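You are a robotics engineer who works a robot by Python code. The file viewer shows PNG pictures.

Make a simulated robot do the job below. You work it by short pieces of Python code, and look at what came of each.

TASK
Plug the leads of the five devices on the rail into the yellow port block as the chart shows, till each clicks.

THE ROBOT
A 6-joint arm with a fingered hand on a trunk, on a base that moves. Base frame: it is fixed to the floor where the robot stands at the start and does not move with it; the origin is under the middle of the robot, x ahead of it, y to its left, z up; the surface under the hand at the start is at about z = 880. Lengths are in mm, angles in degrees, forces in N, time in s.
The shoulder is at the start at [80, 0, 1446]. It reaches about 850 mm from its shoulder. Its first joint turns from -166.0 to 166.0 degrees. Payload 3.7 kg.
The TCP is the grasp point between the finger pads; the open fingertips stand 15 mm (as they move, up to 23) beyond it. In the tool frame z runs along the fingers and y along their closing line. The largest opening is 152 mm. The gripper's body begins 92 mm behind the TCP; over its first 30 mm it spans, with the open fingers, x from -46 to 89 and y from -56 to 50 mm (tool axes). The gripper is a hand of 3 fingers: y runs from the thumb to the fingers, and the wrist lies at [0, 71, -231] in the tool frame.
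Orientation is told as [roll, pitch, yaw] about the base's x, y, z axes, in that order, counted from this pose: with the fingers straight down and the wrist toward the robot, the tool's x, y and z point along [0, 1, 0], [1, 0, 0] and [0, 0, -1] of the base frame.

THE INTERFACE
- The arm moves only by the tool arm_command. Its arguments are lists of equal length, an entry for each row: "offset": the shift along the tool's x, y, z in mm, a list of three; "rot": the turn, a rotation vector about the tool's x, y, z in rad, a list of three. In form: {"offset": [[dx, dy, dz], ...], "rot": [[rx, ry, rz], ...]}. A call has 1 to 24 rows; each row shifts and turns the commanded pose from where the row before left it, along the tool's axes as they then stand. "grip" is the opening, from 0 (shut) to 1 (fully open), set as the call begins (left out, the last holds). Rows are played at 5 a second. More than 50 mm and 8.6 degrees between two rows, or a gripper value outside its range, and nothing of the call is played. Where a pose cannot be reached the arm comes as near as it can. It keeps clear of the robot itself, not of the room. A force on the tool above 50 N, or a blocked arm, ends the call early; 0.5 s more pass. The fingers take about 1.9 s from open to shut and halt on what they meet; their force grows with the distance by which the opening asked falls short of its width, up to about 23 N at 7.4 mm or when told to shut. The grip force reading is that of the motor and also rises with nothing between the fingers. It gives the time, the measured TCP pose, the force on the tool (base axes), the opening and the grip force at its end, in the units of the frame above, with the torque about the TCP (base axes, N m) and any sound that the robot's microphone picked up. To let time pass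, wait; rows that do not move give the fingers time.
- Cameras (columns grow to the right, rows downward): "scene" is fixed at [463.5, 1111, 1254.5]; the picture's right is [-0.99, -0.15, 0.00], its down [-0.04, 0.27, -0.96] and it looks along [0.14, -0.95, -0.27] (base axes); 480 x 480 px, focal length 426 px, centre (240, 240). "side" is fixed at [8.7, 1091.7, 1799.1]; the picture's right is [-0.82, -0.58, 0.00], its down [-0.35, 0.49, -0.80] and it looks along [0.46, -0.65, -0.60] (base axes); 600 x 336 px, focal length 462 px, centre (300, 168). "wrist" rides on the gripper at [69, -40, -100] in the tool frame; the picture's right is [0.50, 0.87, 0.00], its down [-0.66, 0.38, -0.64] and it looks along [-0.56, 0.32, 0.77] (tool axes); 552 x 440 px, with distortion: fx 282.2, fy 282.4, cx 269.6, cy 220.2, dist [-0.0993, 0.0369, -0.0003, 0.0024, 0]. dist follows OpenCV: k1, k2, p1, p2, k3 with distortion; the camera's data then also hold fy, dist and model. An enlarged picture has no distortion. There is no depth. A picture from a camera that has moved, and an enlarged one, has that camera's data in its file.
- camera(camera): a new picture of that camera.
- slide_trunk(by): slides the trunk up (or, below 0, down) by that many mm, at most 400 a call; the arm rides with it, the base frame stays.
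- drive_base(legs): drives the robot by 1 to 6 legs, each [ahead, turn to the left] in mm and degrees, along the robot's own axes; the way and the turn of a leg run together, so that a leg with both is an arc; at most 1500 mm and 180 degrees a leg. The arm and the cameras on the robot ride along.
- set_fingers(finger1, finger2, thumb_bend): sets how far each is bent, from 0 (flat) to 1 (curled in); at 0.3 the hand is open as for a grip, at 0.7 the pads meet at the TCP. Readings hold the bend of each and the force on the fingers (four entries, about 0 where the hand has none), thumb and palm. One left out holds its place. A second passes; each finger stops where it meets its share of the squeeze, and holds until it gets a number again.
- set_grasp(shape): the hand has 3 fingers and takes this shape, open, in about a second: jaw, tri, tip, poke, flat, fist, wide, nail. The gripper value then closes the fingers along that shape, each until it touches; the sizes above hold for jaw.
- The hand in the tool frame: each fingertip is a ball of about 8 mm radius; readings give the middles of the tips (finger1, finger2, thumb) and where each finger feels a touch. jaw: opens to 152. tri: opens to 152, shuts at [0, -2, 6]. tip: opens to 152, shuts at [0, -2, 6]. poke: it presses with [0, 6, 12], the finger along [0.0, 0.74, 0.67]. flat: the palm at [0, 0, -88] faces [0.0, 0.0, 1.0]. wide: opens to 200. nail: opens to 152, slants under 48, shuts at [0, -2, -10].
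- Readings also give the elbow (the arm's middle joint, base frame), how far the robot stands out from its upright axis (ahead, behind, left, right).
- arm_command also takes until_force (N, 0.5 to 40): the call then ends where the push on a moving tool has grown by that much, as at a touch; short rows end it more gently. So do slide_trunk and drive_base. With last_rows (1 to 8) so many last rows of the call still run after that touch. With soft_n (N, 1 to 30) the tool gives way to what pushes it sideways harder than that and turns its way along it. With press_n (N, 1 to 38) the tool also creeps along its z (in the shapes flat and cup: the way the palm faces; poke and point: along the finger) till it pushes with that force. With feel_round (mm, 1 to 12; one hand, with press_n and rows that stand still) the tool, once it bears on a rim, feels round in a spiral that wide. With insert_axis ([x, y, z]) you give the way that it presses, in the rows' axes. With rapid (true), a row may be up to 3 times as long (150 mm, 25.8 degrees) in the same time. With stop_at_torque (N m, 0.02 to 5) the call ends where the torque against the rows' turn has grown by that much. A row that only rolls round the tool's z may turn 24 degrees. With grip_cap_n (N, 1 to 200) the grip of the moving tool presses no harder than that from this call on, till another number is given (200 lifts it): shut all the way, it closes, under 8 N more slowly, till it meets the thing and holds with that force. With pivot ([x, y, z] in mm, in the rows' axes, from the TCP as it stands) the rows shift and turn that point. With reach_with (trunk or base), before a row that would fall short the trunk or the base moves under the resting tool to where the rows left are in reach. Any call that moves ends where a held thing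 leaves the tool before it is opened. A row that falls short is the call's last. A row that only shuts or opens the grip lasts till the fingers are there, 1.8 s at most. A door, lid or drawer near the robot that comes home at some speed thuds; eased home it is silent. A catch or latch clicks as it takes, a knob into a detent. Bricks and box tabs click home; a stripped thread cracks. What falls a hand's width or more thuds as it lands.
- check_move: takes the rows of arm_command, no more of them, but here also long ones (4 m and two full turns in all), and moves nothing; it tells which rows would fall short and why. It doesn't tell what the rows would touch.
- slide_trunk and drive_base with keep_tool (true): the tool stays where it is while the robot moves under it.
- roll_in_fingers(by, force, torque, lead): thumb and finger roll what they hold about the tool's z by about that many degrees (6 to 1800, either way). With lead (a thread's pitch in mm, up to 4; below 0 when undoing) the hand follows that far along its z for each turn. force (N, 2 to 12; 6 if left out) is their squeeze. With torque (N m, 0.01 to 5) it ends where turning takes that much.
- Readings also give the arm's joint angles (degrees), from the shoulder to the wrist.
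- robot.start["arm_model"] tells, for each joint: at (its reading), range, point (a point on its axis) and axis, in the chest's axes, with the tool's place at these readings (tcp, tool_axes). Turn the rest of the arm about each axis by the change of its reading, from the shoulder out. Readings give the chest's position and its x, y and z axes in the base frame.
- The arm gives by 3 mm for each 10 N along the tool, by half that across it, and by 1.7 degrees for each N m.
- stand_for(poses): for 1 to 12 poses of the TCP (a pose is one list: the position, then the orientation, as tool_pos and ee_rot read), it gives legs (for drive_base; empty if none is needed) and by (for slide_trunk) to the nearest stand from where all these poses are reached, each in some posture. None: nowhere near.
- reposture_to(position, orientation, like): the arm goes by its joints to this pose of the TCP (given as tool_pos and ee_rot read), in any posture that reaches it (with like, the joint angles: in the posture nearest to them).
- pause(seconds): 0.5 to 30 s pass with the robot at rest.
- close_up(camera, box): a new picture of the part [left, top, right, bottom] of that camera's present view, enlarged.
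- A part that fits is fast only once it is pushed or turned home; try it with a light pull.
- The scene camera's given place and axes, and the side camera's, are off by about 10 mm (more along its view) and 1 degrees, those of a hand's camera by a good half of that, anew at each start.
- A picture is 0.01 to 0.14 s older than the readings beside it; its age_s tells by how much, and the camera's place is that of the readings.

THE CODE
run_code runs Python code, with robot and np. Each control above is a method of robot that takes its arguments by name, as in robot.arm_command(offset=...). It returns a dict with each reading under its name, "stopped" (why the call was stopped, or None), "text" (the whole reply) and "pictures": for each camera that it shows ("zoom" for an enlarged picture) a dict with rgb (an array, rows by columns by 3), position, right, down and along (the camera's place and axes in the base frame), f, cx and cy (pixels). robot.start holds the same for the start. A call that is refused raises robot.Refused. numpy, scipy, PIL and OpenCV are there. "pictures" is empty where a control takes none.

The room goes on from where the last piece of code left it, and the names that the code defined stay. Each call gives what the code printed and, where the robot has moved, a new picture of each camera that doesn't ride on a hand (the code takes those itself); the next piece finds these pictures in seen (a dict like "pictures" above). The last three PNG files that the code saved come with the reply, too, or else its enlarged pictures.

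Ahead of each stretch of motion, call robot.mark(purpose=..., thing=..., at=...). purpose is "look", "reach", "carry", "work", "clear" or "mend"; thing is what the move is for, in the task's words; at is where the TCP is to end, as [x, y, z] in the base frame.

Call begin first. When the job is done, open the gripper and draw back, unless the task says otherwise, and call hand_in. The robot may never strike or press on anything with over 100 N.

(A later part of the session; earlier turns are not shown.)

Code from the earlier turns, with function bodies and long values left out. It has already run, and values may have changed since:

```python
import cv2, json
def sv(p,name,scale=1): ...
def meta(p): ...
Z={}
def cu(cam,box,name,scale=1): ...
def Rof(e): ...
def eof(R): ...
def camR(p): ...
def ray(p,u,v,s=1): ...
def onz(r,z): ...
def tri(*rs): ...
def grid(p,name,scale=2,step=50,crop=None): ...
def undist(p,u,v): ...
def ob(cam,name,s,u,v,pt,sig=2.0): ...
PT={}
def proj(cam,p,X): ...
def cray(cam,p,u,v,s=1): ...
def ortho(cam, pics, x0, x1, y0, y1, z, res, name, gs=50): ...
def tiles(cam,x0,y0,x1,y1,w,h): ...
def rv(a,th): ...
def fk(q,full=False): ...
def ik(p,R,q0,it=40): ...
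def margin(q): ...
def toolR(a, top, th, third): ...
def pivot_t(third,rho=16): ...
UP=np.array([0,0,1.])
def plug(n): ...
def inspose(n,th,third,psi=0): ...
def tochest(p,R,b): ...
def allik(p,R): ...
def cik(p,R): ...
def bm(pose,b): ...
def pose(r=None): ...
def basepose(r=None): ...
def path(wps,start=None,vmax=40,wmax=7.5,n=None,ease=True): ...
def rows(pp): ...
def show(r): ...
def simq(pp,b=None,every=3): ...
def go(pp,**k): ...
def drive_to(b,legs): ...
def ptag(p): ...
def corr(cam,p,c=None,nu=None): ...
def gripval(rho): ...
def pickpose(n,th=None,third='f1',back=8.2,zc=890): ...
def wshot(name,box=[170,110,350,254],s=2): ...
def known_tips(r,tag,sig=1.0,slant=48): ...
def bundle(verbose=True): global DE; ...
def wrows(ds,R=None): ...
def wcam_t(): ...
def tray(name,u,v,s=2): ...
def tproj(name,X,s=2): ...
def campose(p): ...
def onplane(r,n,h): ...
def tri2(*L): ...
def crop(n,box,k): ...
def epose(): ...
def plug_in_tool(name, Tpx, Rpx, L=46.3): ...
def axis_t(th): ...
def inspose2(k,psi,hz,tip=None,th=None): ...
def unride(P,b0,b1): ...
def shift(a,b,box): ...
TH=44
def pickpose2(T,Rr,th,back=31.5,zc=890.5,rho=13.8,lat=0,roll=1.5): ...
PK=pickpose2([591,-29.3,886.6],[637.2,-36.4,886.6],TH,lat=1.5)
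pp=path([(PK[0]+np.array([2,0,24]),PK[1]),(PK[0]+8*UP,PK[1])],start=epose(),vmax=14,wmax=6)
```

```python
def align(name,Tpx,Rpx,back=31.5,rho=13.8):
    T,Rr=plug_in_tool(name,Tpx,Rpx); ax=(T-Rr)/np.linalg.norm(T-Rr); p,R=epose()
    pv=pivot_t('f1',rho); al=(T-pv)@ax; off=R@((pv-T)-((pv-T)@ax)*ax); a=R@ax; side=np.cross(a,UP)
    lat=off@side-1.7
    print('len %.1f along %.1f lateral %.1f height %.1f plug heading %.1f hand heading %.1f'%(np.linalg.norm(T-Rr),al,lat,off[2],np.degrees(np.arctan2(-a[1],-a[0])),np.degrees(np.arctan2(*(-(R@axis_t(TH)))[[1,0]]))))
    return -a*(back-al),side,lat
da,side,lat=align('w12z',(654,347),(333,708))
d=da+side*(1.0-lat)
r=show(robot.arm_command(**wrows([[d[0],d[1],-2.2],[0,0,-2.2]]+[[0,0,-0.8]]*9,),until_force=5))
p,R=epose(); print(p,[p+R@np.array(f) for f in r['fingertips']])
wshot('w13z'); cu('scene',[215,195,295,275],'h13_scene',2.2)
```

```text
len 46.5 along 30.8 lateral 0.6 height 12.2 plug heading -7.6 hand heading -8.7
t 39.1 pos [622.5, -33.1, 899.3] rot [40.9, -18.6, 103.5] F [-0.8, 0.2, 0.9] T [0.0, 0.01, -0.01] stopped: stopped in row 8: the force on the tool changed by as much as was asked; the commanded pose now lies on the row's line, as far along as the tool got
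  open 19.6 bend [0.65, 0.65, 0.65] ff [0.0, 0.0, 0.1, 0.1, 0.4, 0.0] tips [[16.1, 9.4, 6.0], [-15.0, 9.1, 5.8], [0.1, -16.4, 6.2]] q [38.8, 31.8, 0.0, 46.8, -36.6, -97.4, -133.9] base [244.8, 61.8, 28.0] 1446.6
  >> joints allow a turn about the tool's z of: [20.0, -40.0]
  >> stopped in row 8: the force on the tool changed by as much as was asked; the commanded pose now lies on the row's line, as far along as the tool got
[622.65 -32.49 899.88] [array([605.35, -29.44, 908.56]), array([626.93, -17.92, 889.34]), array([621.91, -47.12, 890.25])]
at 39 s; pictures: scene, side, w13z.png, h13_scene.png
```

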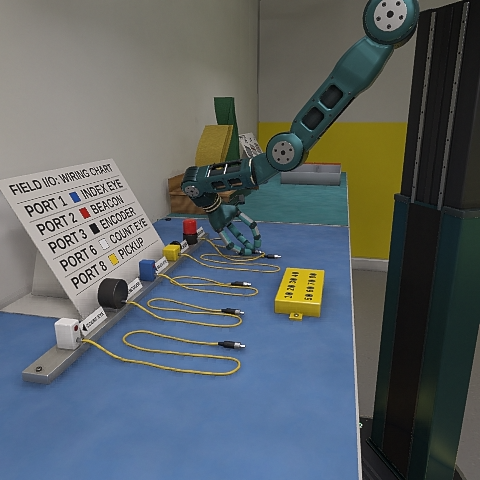

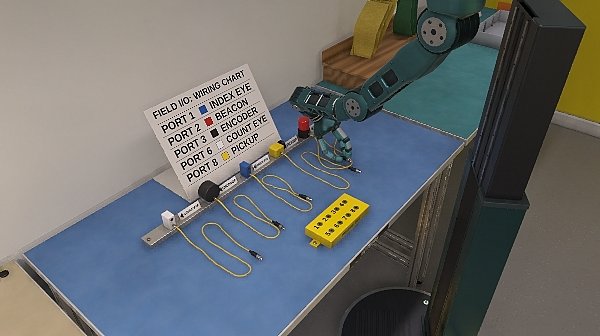

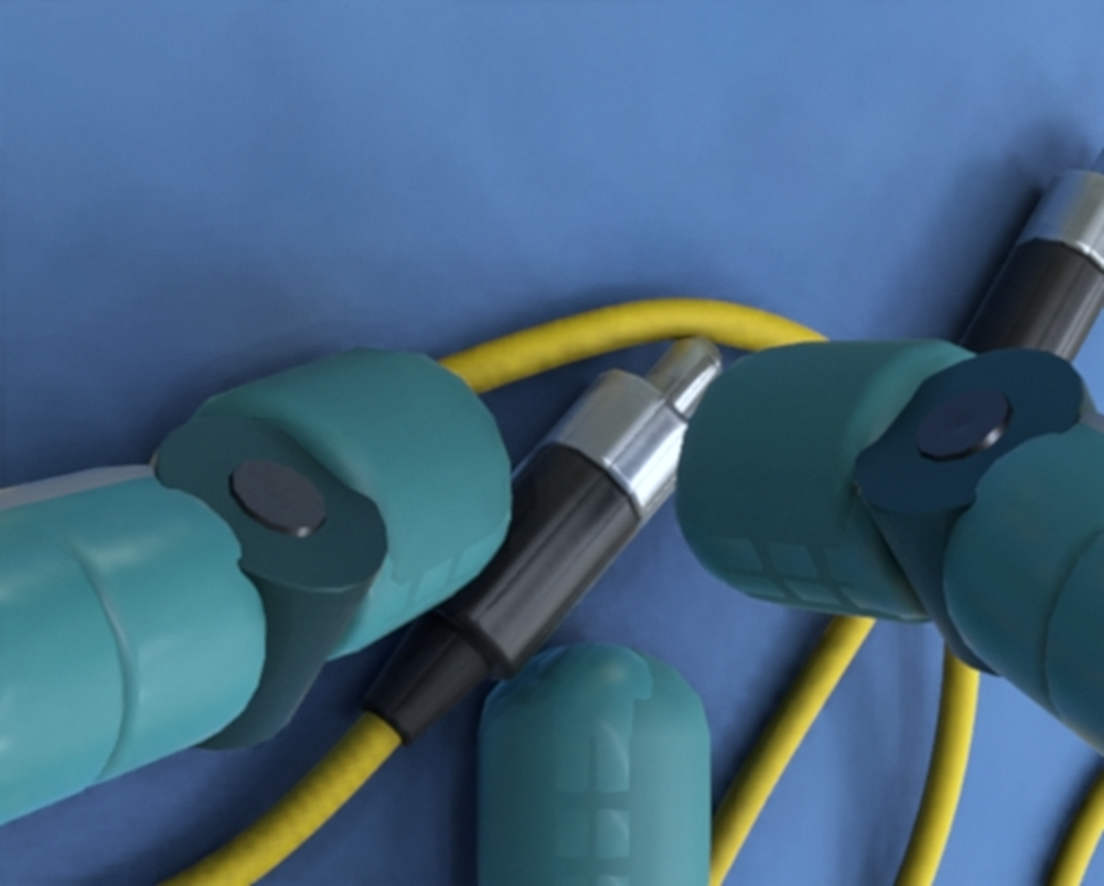

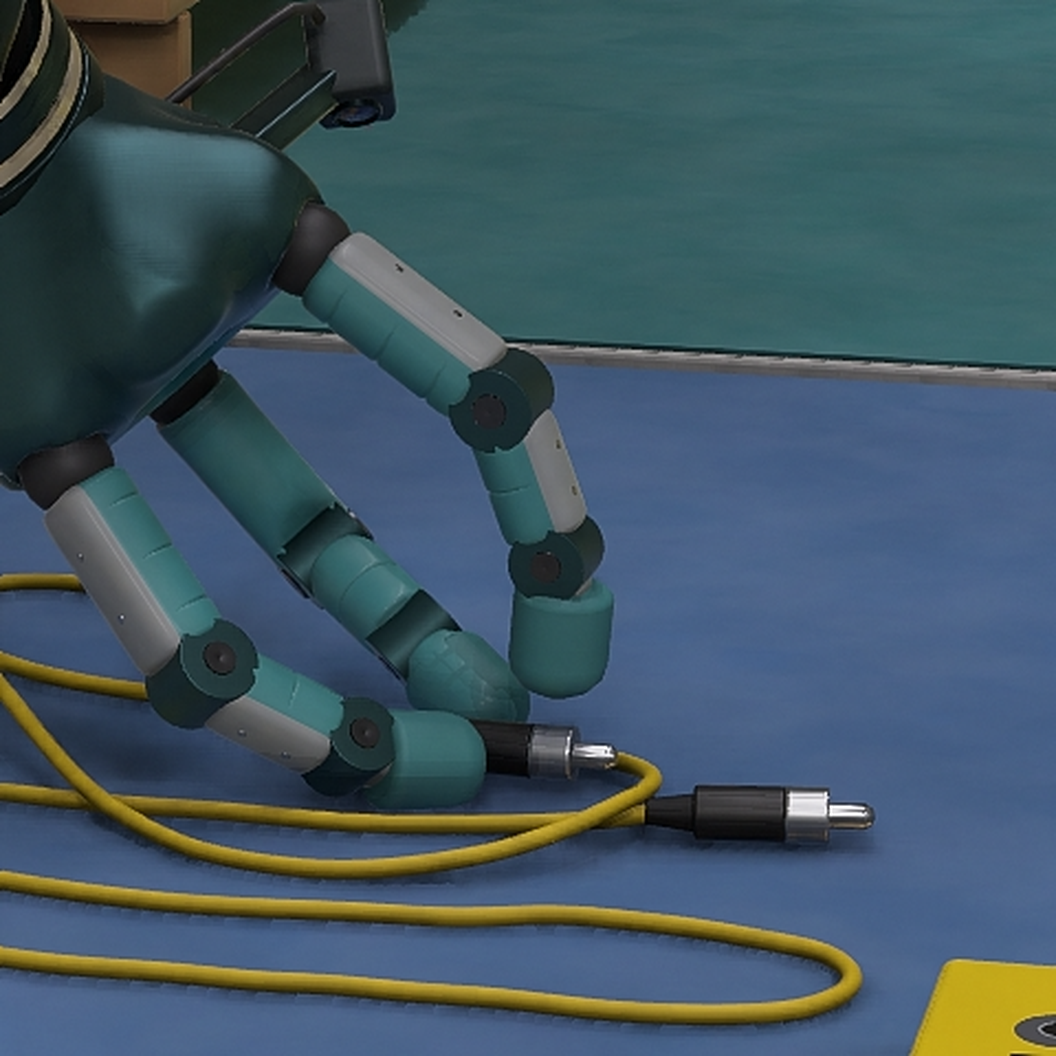

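```python
r=show(robot.arm_command(**wrows([[0,0,-0.9],[0,0,-0.7],[0,0,0],[0,0,0]]),grip=0.04,grip_cap_n=7)); print(r['finger_force'])
wshot('w14z')
r=show(robot.arm_command(**wrows([[0,0,-0.4],[0,0,-0.3],[0,0,0],[0,0,0]]),grip_cap_n=20)); print(r['finger_force'])
wshot('w15z'); cu('scene',[215,195,295,275],'h15_scene',2.2)
```

```text
t 40.2 pos [622.7, -32.4, 898.7] rot [40.9, -18.7, 103.6] F [0.1, 0.2, 3.2] T [-0.02, 0.0, 0.04] stopped: None
  open 11.9 bend [0.72, 0.68, 0.67] ff [1.4, 5.8, 0.0, 0.0, 7.6, 0.1] tips [[3.8, 2.1, 1.4], [-10.6, 5.8, 5.2], [0.0, -11.7, 4.7]] q [38.8, 32.2, 0.0, 45.7, -36.6, -96.8, -133.5] base [244.8, 61.8, 28.0] 1446.7
  >> mean force: [-0.22, -1.29, 2.97]
  >> touch: [[1.0, 0.6, 9.7], [-9.1, 1.2, 6.2], [-4.2, -9.6, 7.9]]
  >> joints allow a turn about the tool's z of: [20.0, -40.0]
7.2
t 41.1 pos [622.7, -32.2, 899.7] rot [40.9, -18.7, 103.6] F [0.0, -0.5, 4.9] T [-0.02, 0.04, -0.01] stopped: None
  open 11.2 bend [0.74, 0.69, 0.67] ff [9.7, 14.0, 0.1, 0.0, 13.2, 0.0] tips [[2.3, 0.8, 0.5], [-10.4, 4.7, 5.7], [0.5, -11.9, 4.6]] q [38.8, 32.2, 0.0, 45.8, -36.5, -96.9, -133.5] base [244.8, 61.8, 28.0] 1446.7
  >> mean force: [0.18, -0.53, 5.16]
  >> touch: [[-2.6, 0.6, 6.4], [-6.7, 1.6, 5.9], [-2.7, -7.3, 5.8]]
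  >> joints allow a turn about the tool's z of: [20.0, -40.0]
15.3
at 41 s; pictures: scene, side, w14z.png, w15z.png, h15_scene.png
```

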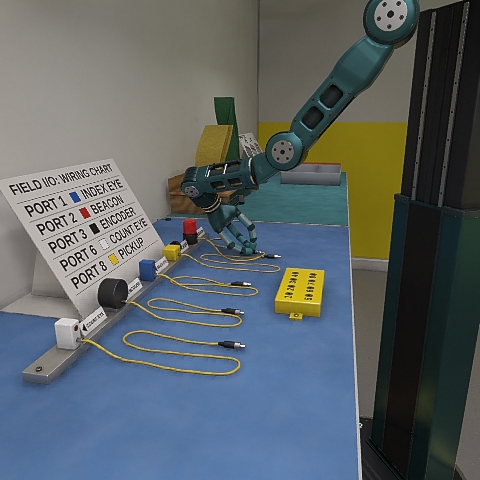

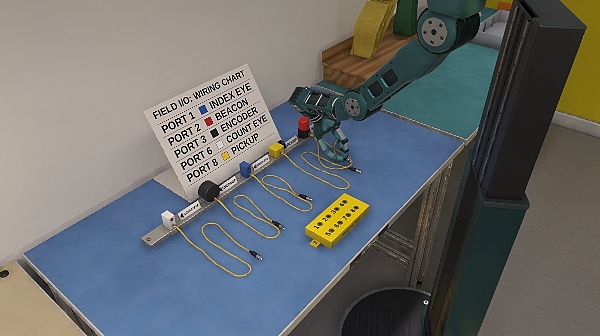

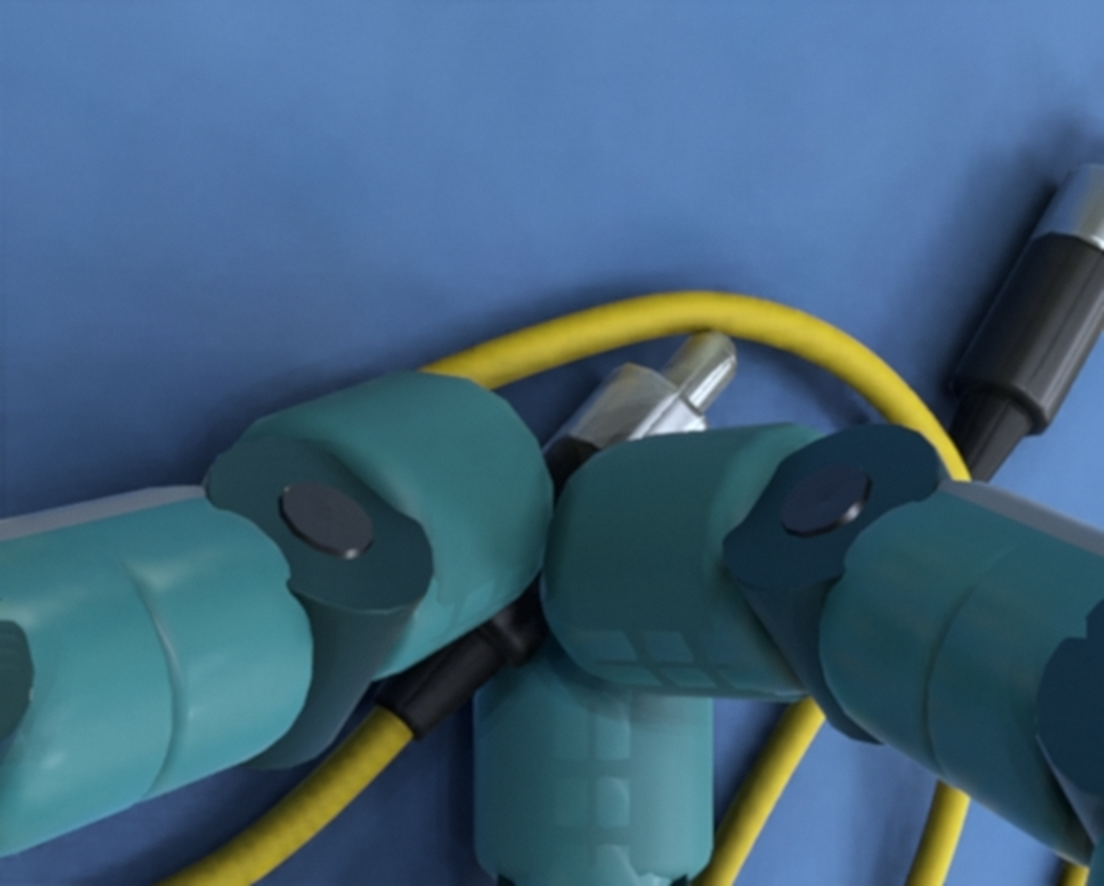

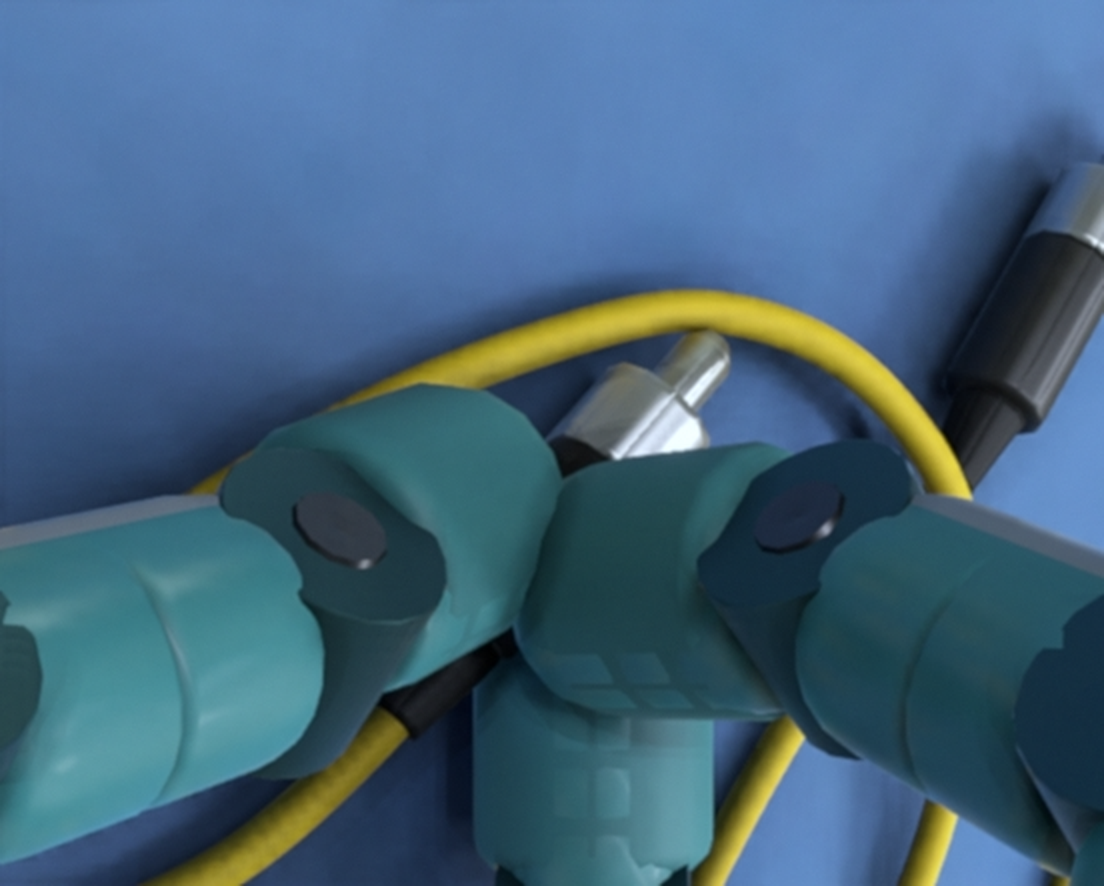

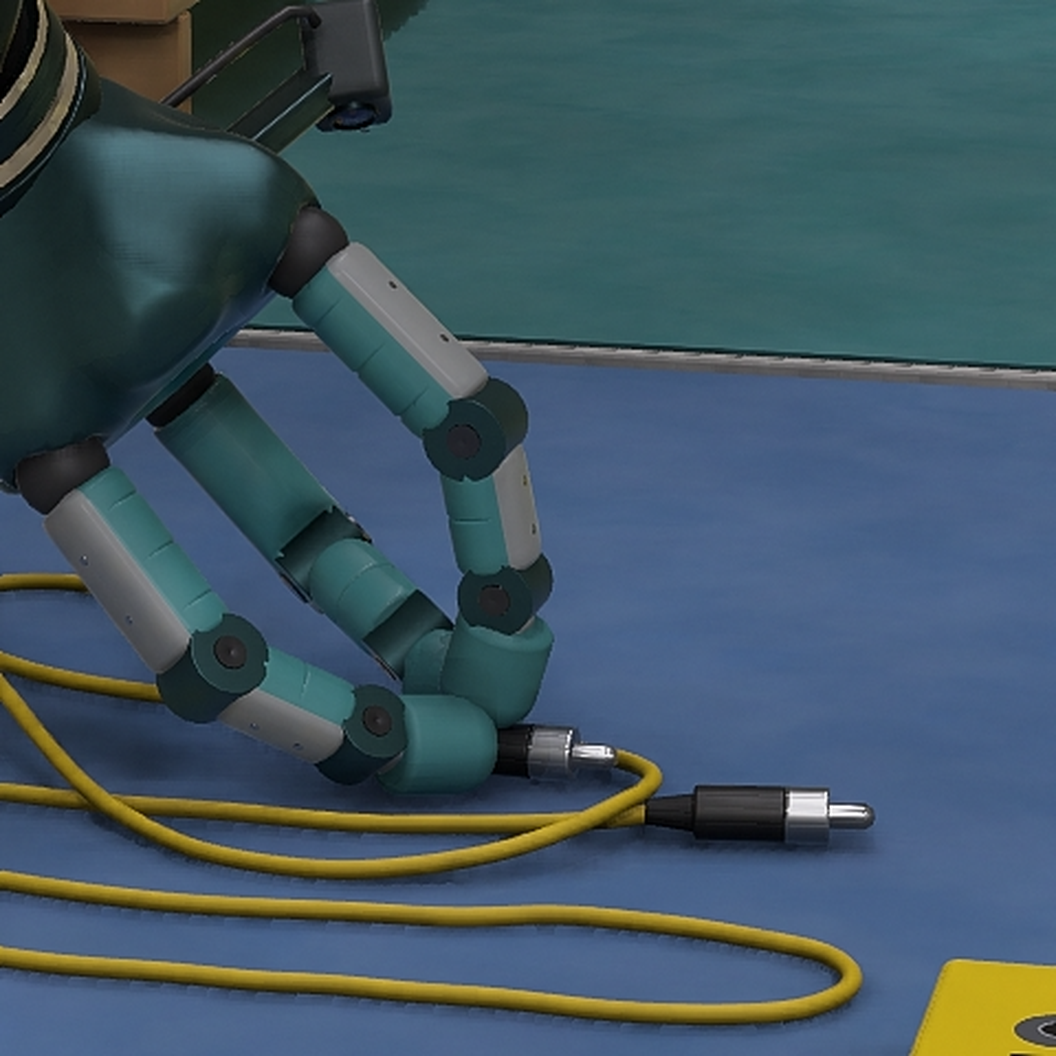

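```python
r=show(robot.set_fingers(finger1=0.65,finger2=0.665,thumb_bend=0.665)); print(r['finger_force'])
r=show(robot.arm_command(**wrows([[0,0,-0.5]]),grip_cap_n=10)); print(r['finger_force'])
wshot('w16z')
```

```text
t 42.4 pos [623.3, -32.5, 900.2] rot [40.9, -18.6, 103.6] F [1.8, -1.4, 6.2] T [-0.09, -0.01, 0.01] stopped: None
  open 12.0 bend [0.66, 0.66, 0.68] ff [0.1, 0.0, 0.0, 0.0, 6.8, 0.0] tips [[13.6, 8.2, 5.2], [-13.4, 8.0, 4.7], [-0.4, -14.7, 6.6]] q [38.7, 32.3, 0.0, 45.8, -36.6, -97.0, -133.5] base [244.8, 61.8, 28.0] 1446.7
  >> mean force: [-0.62, 1.69, 6.18]
  >> touch: [-, -, [-5.0, -16.0, 16.3]]
3.7
t 43.1 pos [621.6, -31.7, 898.4] rot [40.9, -18.7, 103.5] F [0.1, 0.6, 4.2] T [0.0, -0.02, -0.04] stopped: None
  open 13.2 bend [0.66, 0.67, 0.64] ff [0.1, 1.5, 0.1, 0.2, 3.1, 0.0] tips [[13.6, 8.2, 5.2], [-13.4, 8.0, 4.7], [0.9, -15.8, 5.3]] q [38.8, 32.1, 0.0, 45.8, -36.5, -96.9, -133.5] base [244.8, 61.8, 28.0] 1446.7
  >> touch: [-, [-22.0, 6.6, 9.7], [-5.3, -17.0, 14.5]]
  >> joints allow a turn about the tool's z of: [20.0, -40.0]
2.6
at 43 s; pictures: scene, side, w16z.png
```

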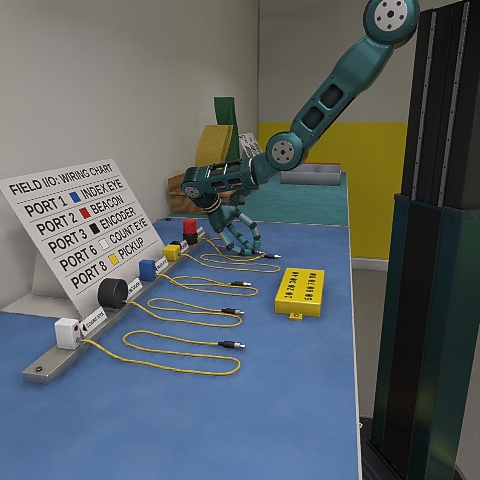

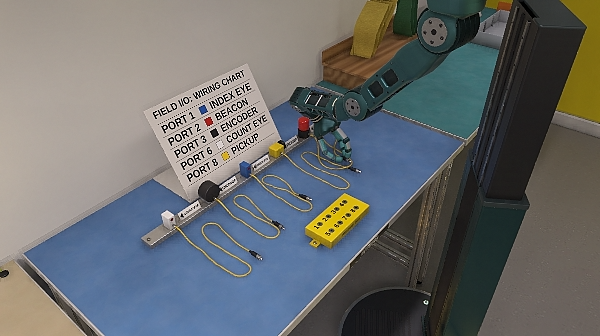

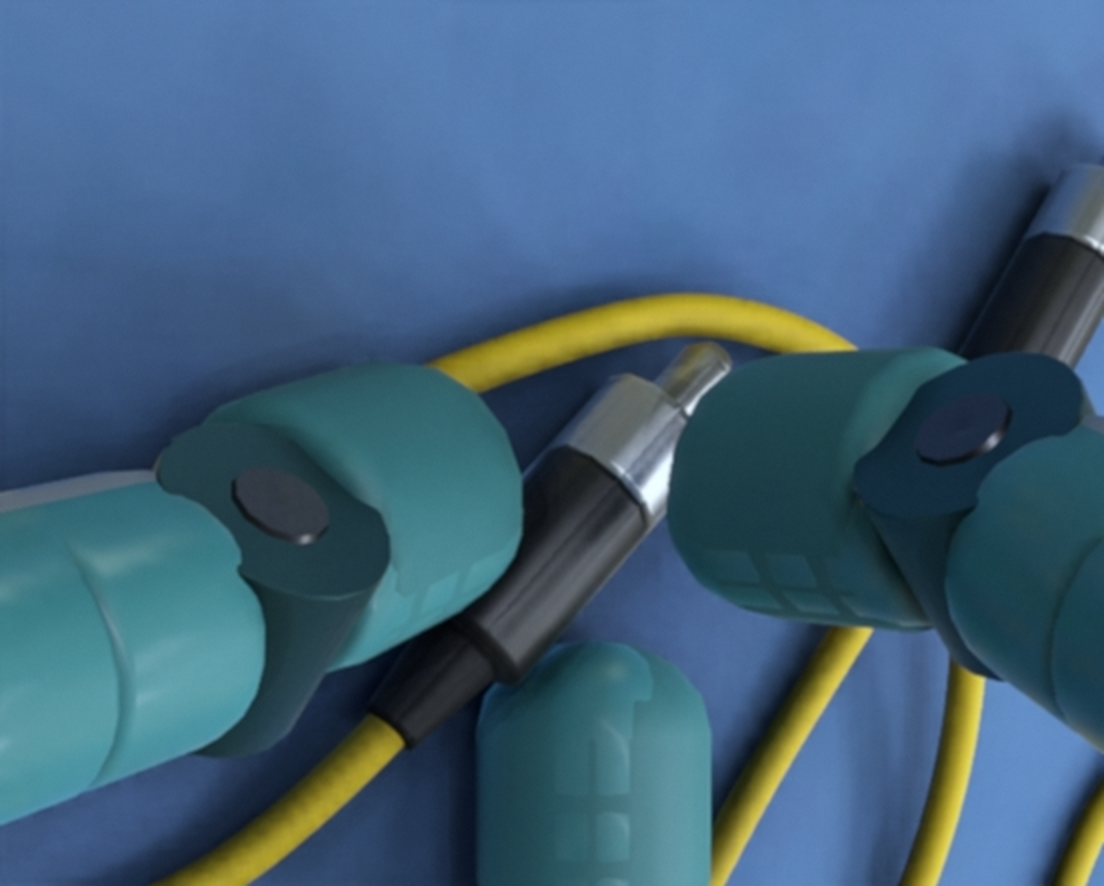

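```python
r=show(robot.set_fingers(finger2=0.74,thumb_bend=0.74)); print(r['finger_force'])
wshot('w17z'); cu('scene',[215,195,295,275],'h17_scene',2.2)
p,R=epose(); print(p,[p+R@np.array(f) for f in r['fingertips']])
```

```text
t 44.2 pos [623.4, -33.7, 899.3] rot [40.6, -18.6, 103.8] F [0.2, -1.8, 4.6] T [0.01, 0.0, 0.02] stopped: None
  open 8.7 bend [0.66, 0.66, 0.7] ff [0.0, 8.3, 0.1, 0.0, 6.8, 0.0] tips [[13.6, 8.2, 5.2], [-13.4, 8.1, 5.6], [0.6, -9.4, 7.8]] q [38.8, 32.2, 0.0, 45.9, -36.6, -96.8, -133.6] base [244.8, 61.8, 28.0] 1446.7
  >> mean force: [0.81, -1.68, 4.74]
  >> touch: [-, [-13.9, 3.3, 9.5], [-4.1, -6.5, 7.6]]
7.6
[623.45 -33.1  899.94] [array([608.66, -30.34, 907.21]), array([626.98, -20.06, 890.24]), array([619.77, -41.35, 891.69])]
at 44 s; pictures: scene, side, w17z.png, h17_scene.png
```

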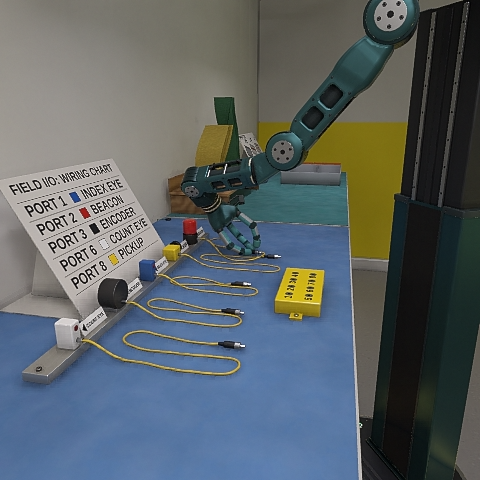

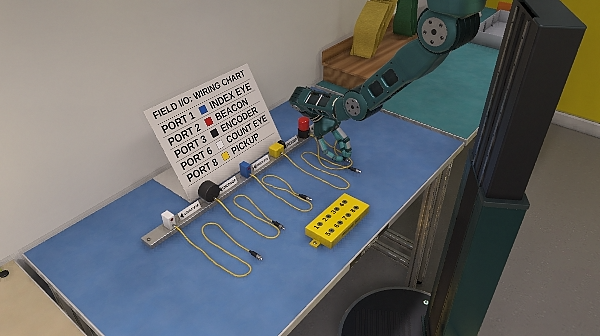

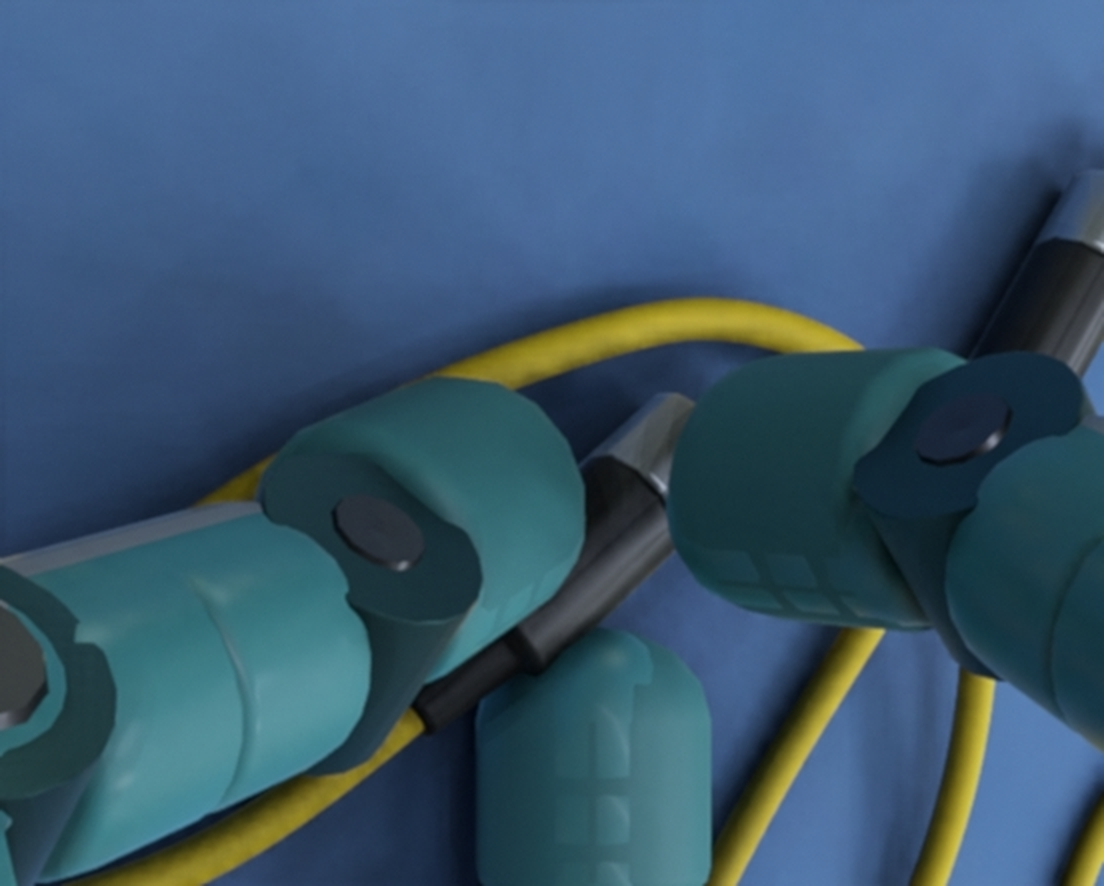

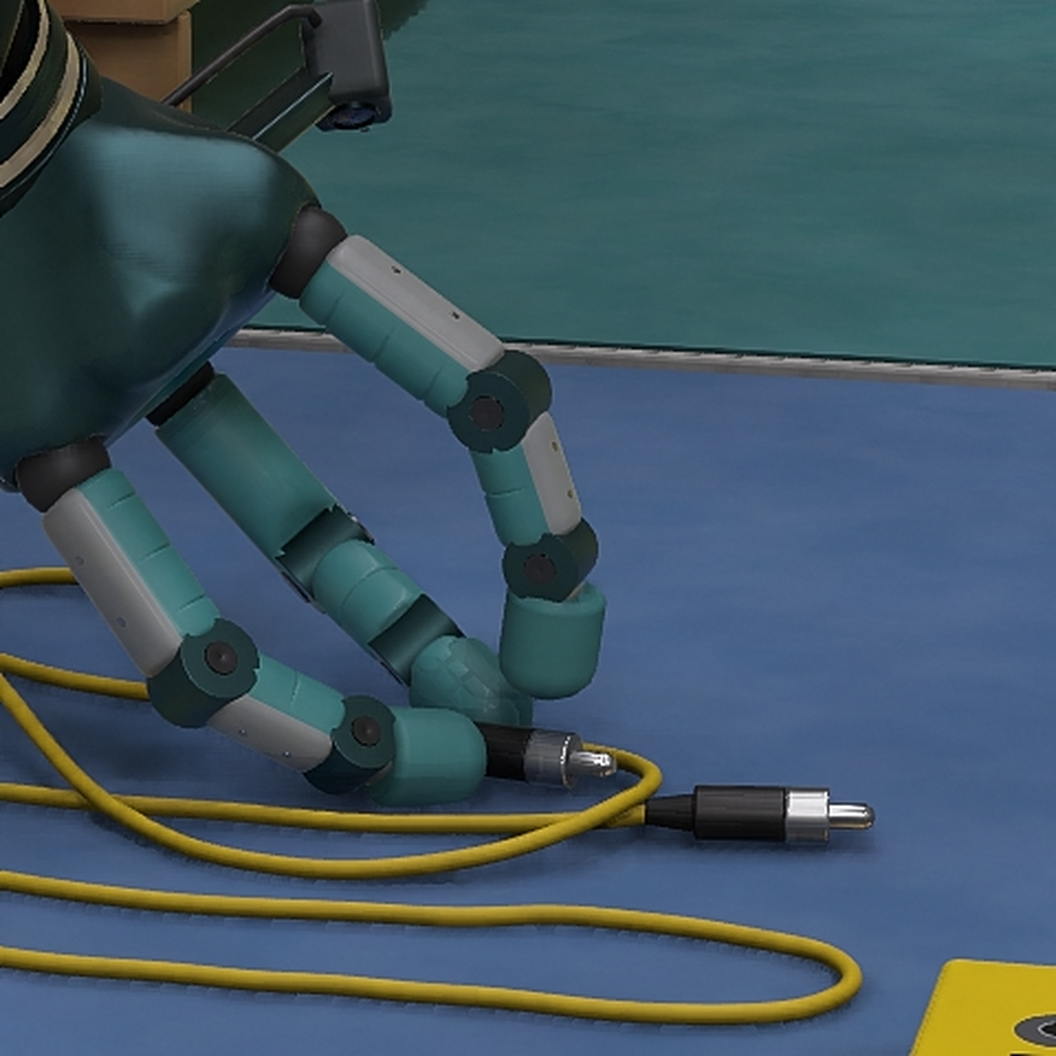

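```python
robot.mark(purpose='carry',thing="beacon's plug",at=[float(v) for v in PT['P2']+np.array([-5,0,25])])
r=show(robot.arm_command(**wrows([[0,0,1.5],[0,0,3],[0,0,5],[0,0,6],[0,0,5],[0,0,2]]))); print(r['finger_force'])
wshot('w18z'); cu('scene',[215,195,295,275],'h18_scene',2.2); cu('side',[300,115,400,171],'h18_side',2)
print(shift('w17z','w18z',(600,385,690,480)),shift('w17z','w18z',(410,690,450,745)))
```

```text
t 45.7 pos [622.3, -32.5, 919.5] rot [40.8, -18.7, 103.6] F [-0.7, 0.6, -0.2] T [-0.01, 0.02, -0.02] stopped: None
  open 7.2 bend [0.66, 0.65, 0.7] ff [0.1, 3.7, 0.0, 0.0, 3.9, 0.0] tips [[13.6, 8.2, 5.2], [-15.4, 9.0, 7.3], [-0.3, -8.6, 6.4]] q [38.8, 30.2, 0.0, 54.1, -37.1, -101.8, -137.4] base [244.8, 61.8, 28.0] 1446.7
  >> touch: [-, [-11.5, 3.3, 8.7], [-5.1, -5.5, 9.3]]
  >> joints allow a turn about the tool's z of: [30.0, -30.0]
3.8
(-1, 7, 0.37) (-24, -40, 0.44)
at 46 s; pictures: scene, side, w18z.png, h18_scene.png, h18_side.png
```

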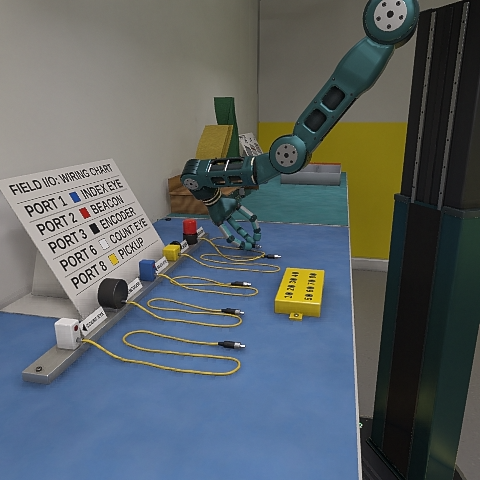

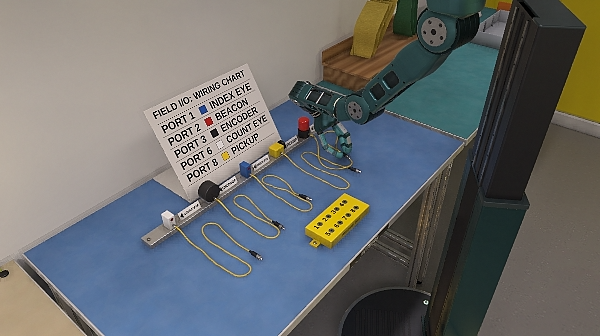

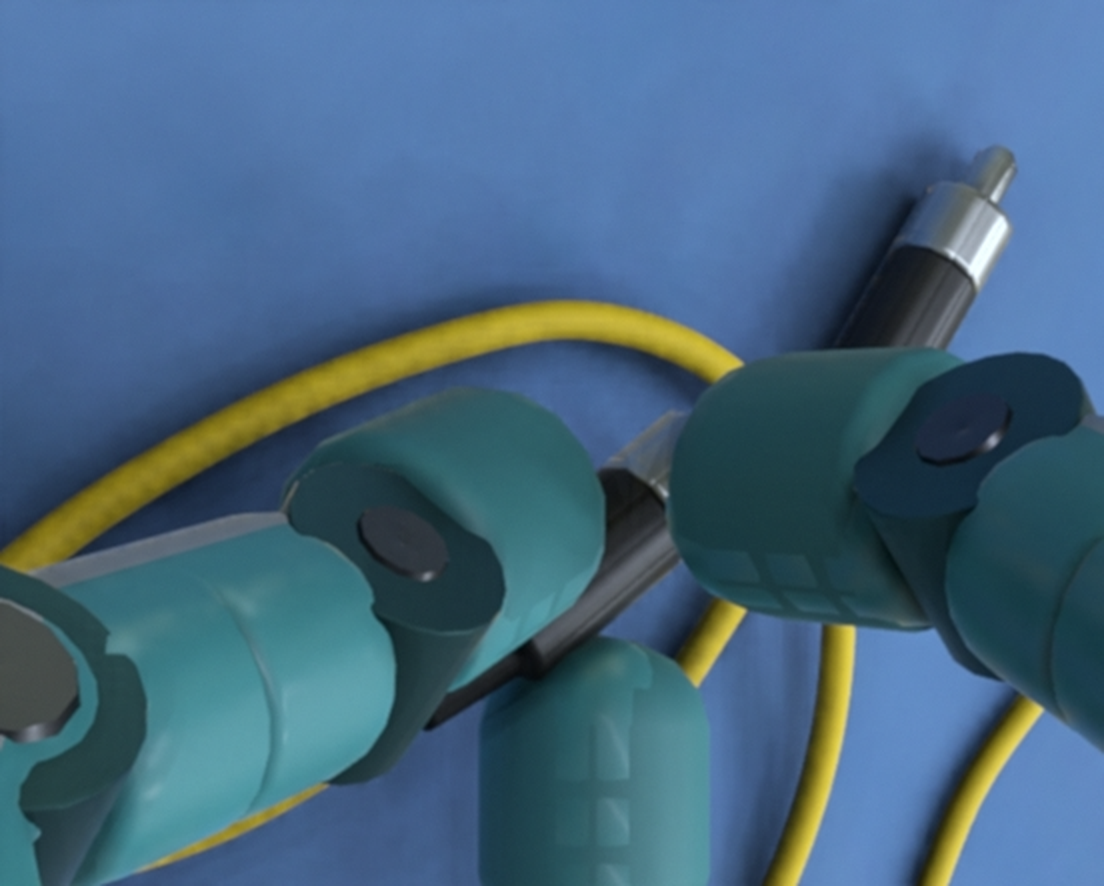

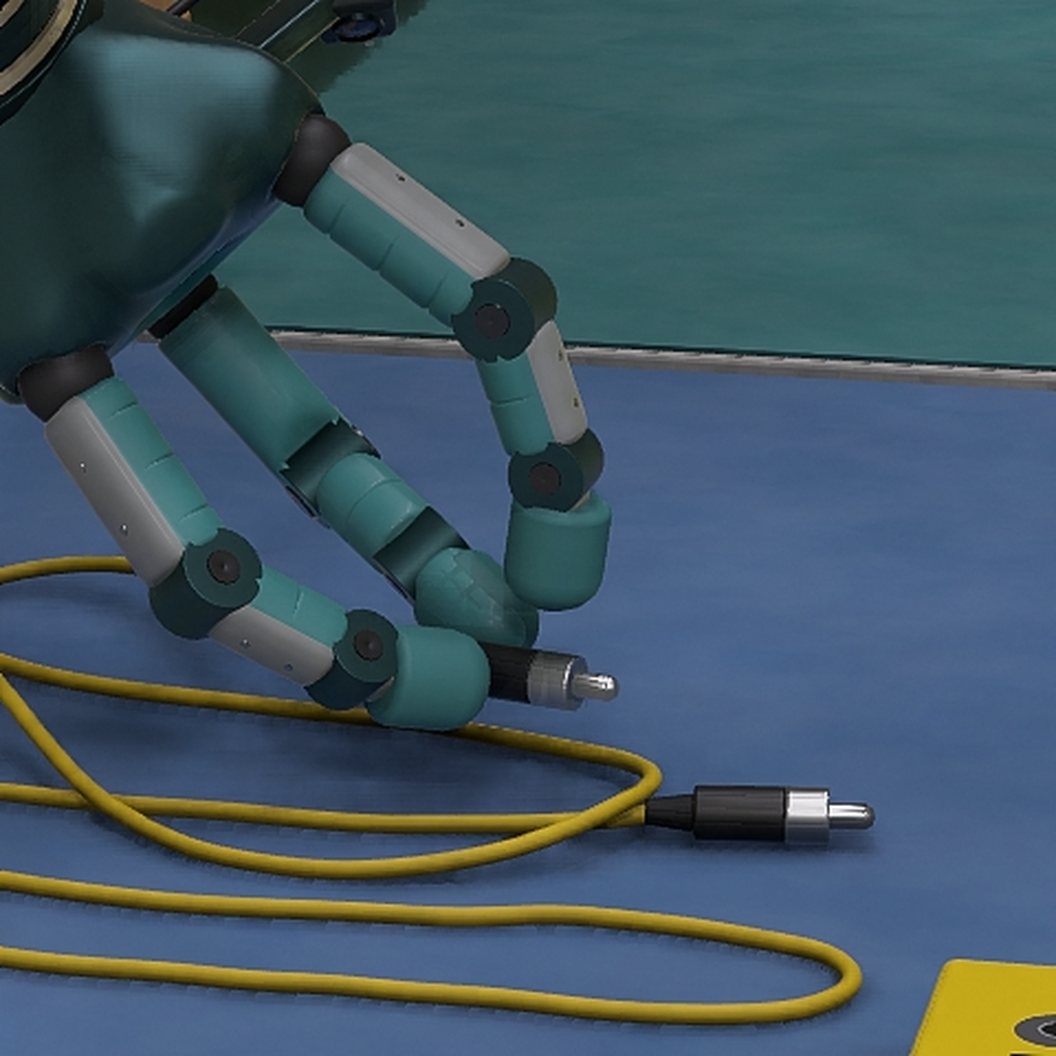

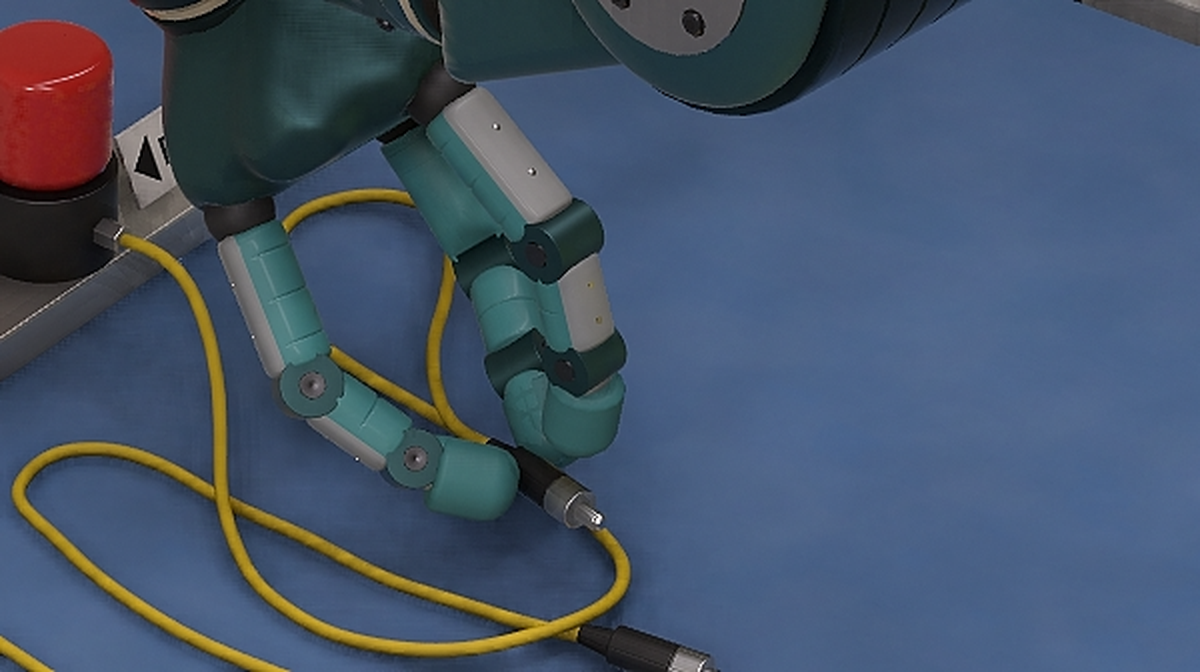

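```python
r=show(robot.arm_command(**wrows([[0,0,0]]),grip_cap_n=18)); print(r['finger_force'])
r=show(robot.set_fingers(finger2=0.73)); print(r['finger_force'])
wshot('w19z'); cu('scene',[215,195,295,275],'h19_scene',2.2); cu('side',[300,115,400,171],'h19_side',2)
```

```text
t 46.2 pos [622.4, -32.5, 919.5] rot [40.7, -18.8, 103.6] F [0.2, 0.3, 0.1] T [0.0, 0.01, 0.0] stopped: None
  open 6.4 bend [0.66, 0.65, 0.7] ff [0.0, 4.2, 0.1, 0.0, 4.2, 0.0] tips [[13.6, 8.2, 5.2], [-15.4, 9.0, 7.3], [0.0, -6.8, 6.7]] q [38.9, 30.3, 0.0, 54.0, -37.1, -101.8, -137.4] base [244.8, 61.8, 28.0] 1446.7
  >> mean force: [0.11, -0.08, -0.69]
  >> touch: [-, [-12.2, 4.5, 9.3], [-4.2, -3.7, 8.4]]
  >> joints allow a turn about the tool's z of: [30.0, -30.0]
3.9
t 47.2 pos [622.5, -32.5, 919.5] rot [40.7, -18.8, 103.6] F [0.6, -0.3, -0.7] T [-0.01, 0.01, -0.01] stopped: None
  open 4.0 bend [0.65, 0.68, 0.7] ff [0.0, 0.1, 0.0, 0.0, 0.0, 0.1] tips [[14.3, 9.1, 5.8], [-10.1, 5.6, 6.1], [0.5, -2.1, 6.2]] q [38.8, 30.3, 0.0, 54.0, -37.1, -101.8, -137.4] base [244.8, 61.8, 28.0] 1446.7
  >> mean force: [-0.02, 0.08, 0.06]
0.1
at 47 s; pictures: scene, side, w19z.png, h19_scene.png, h19_side.png
```

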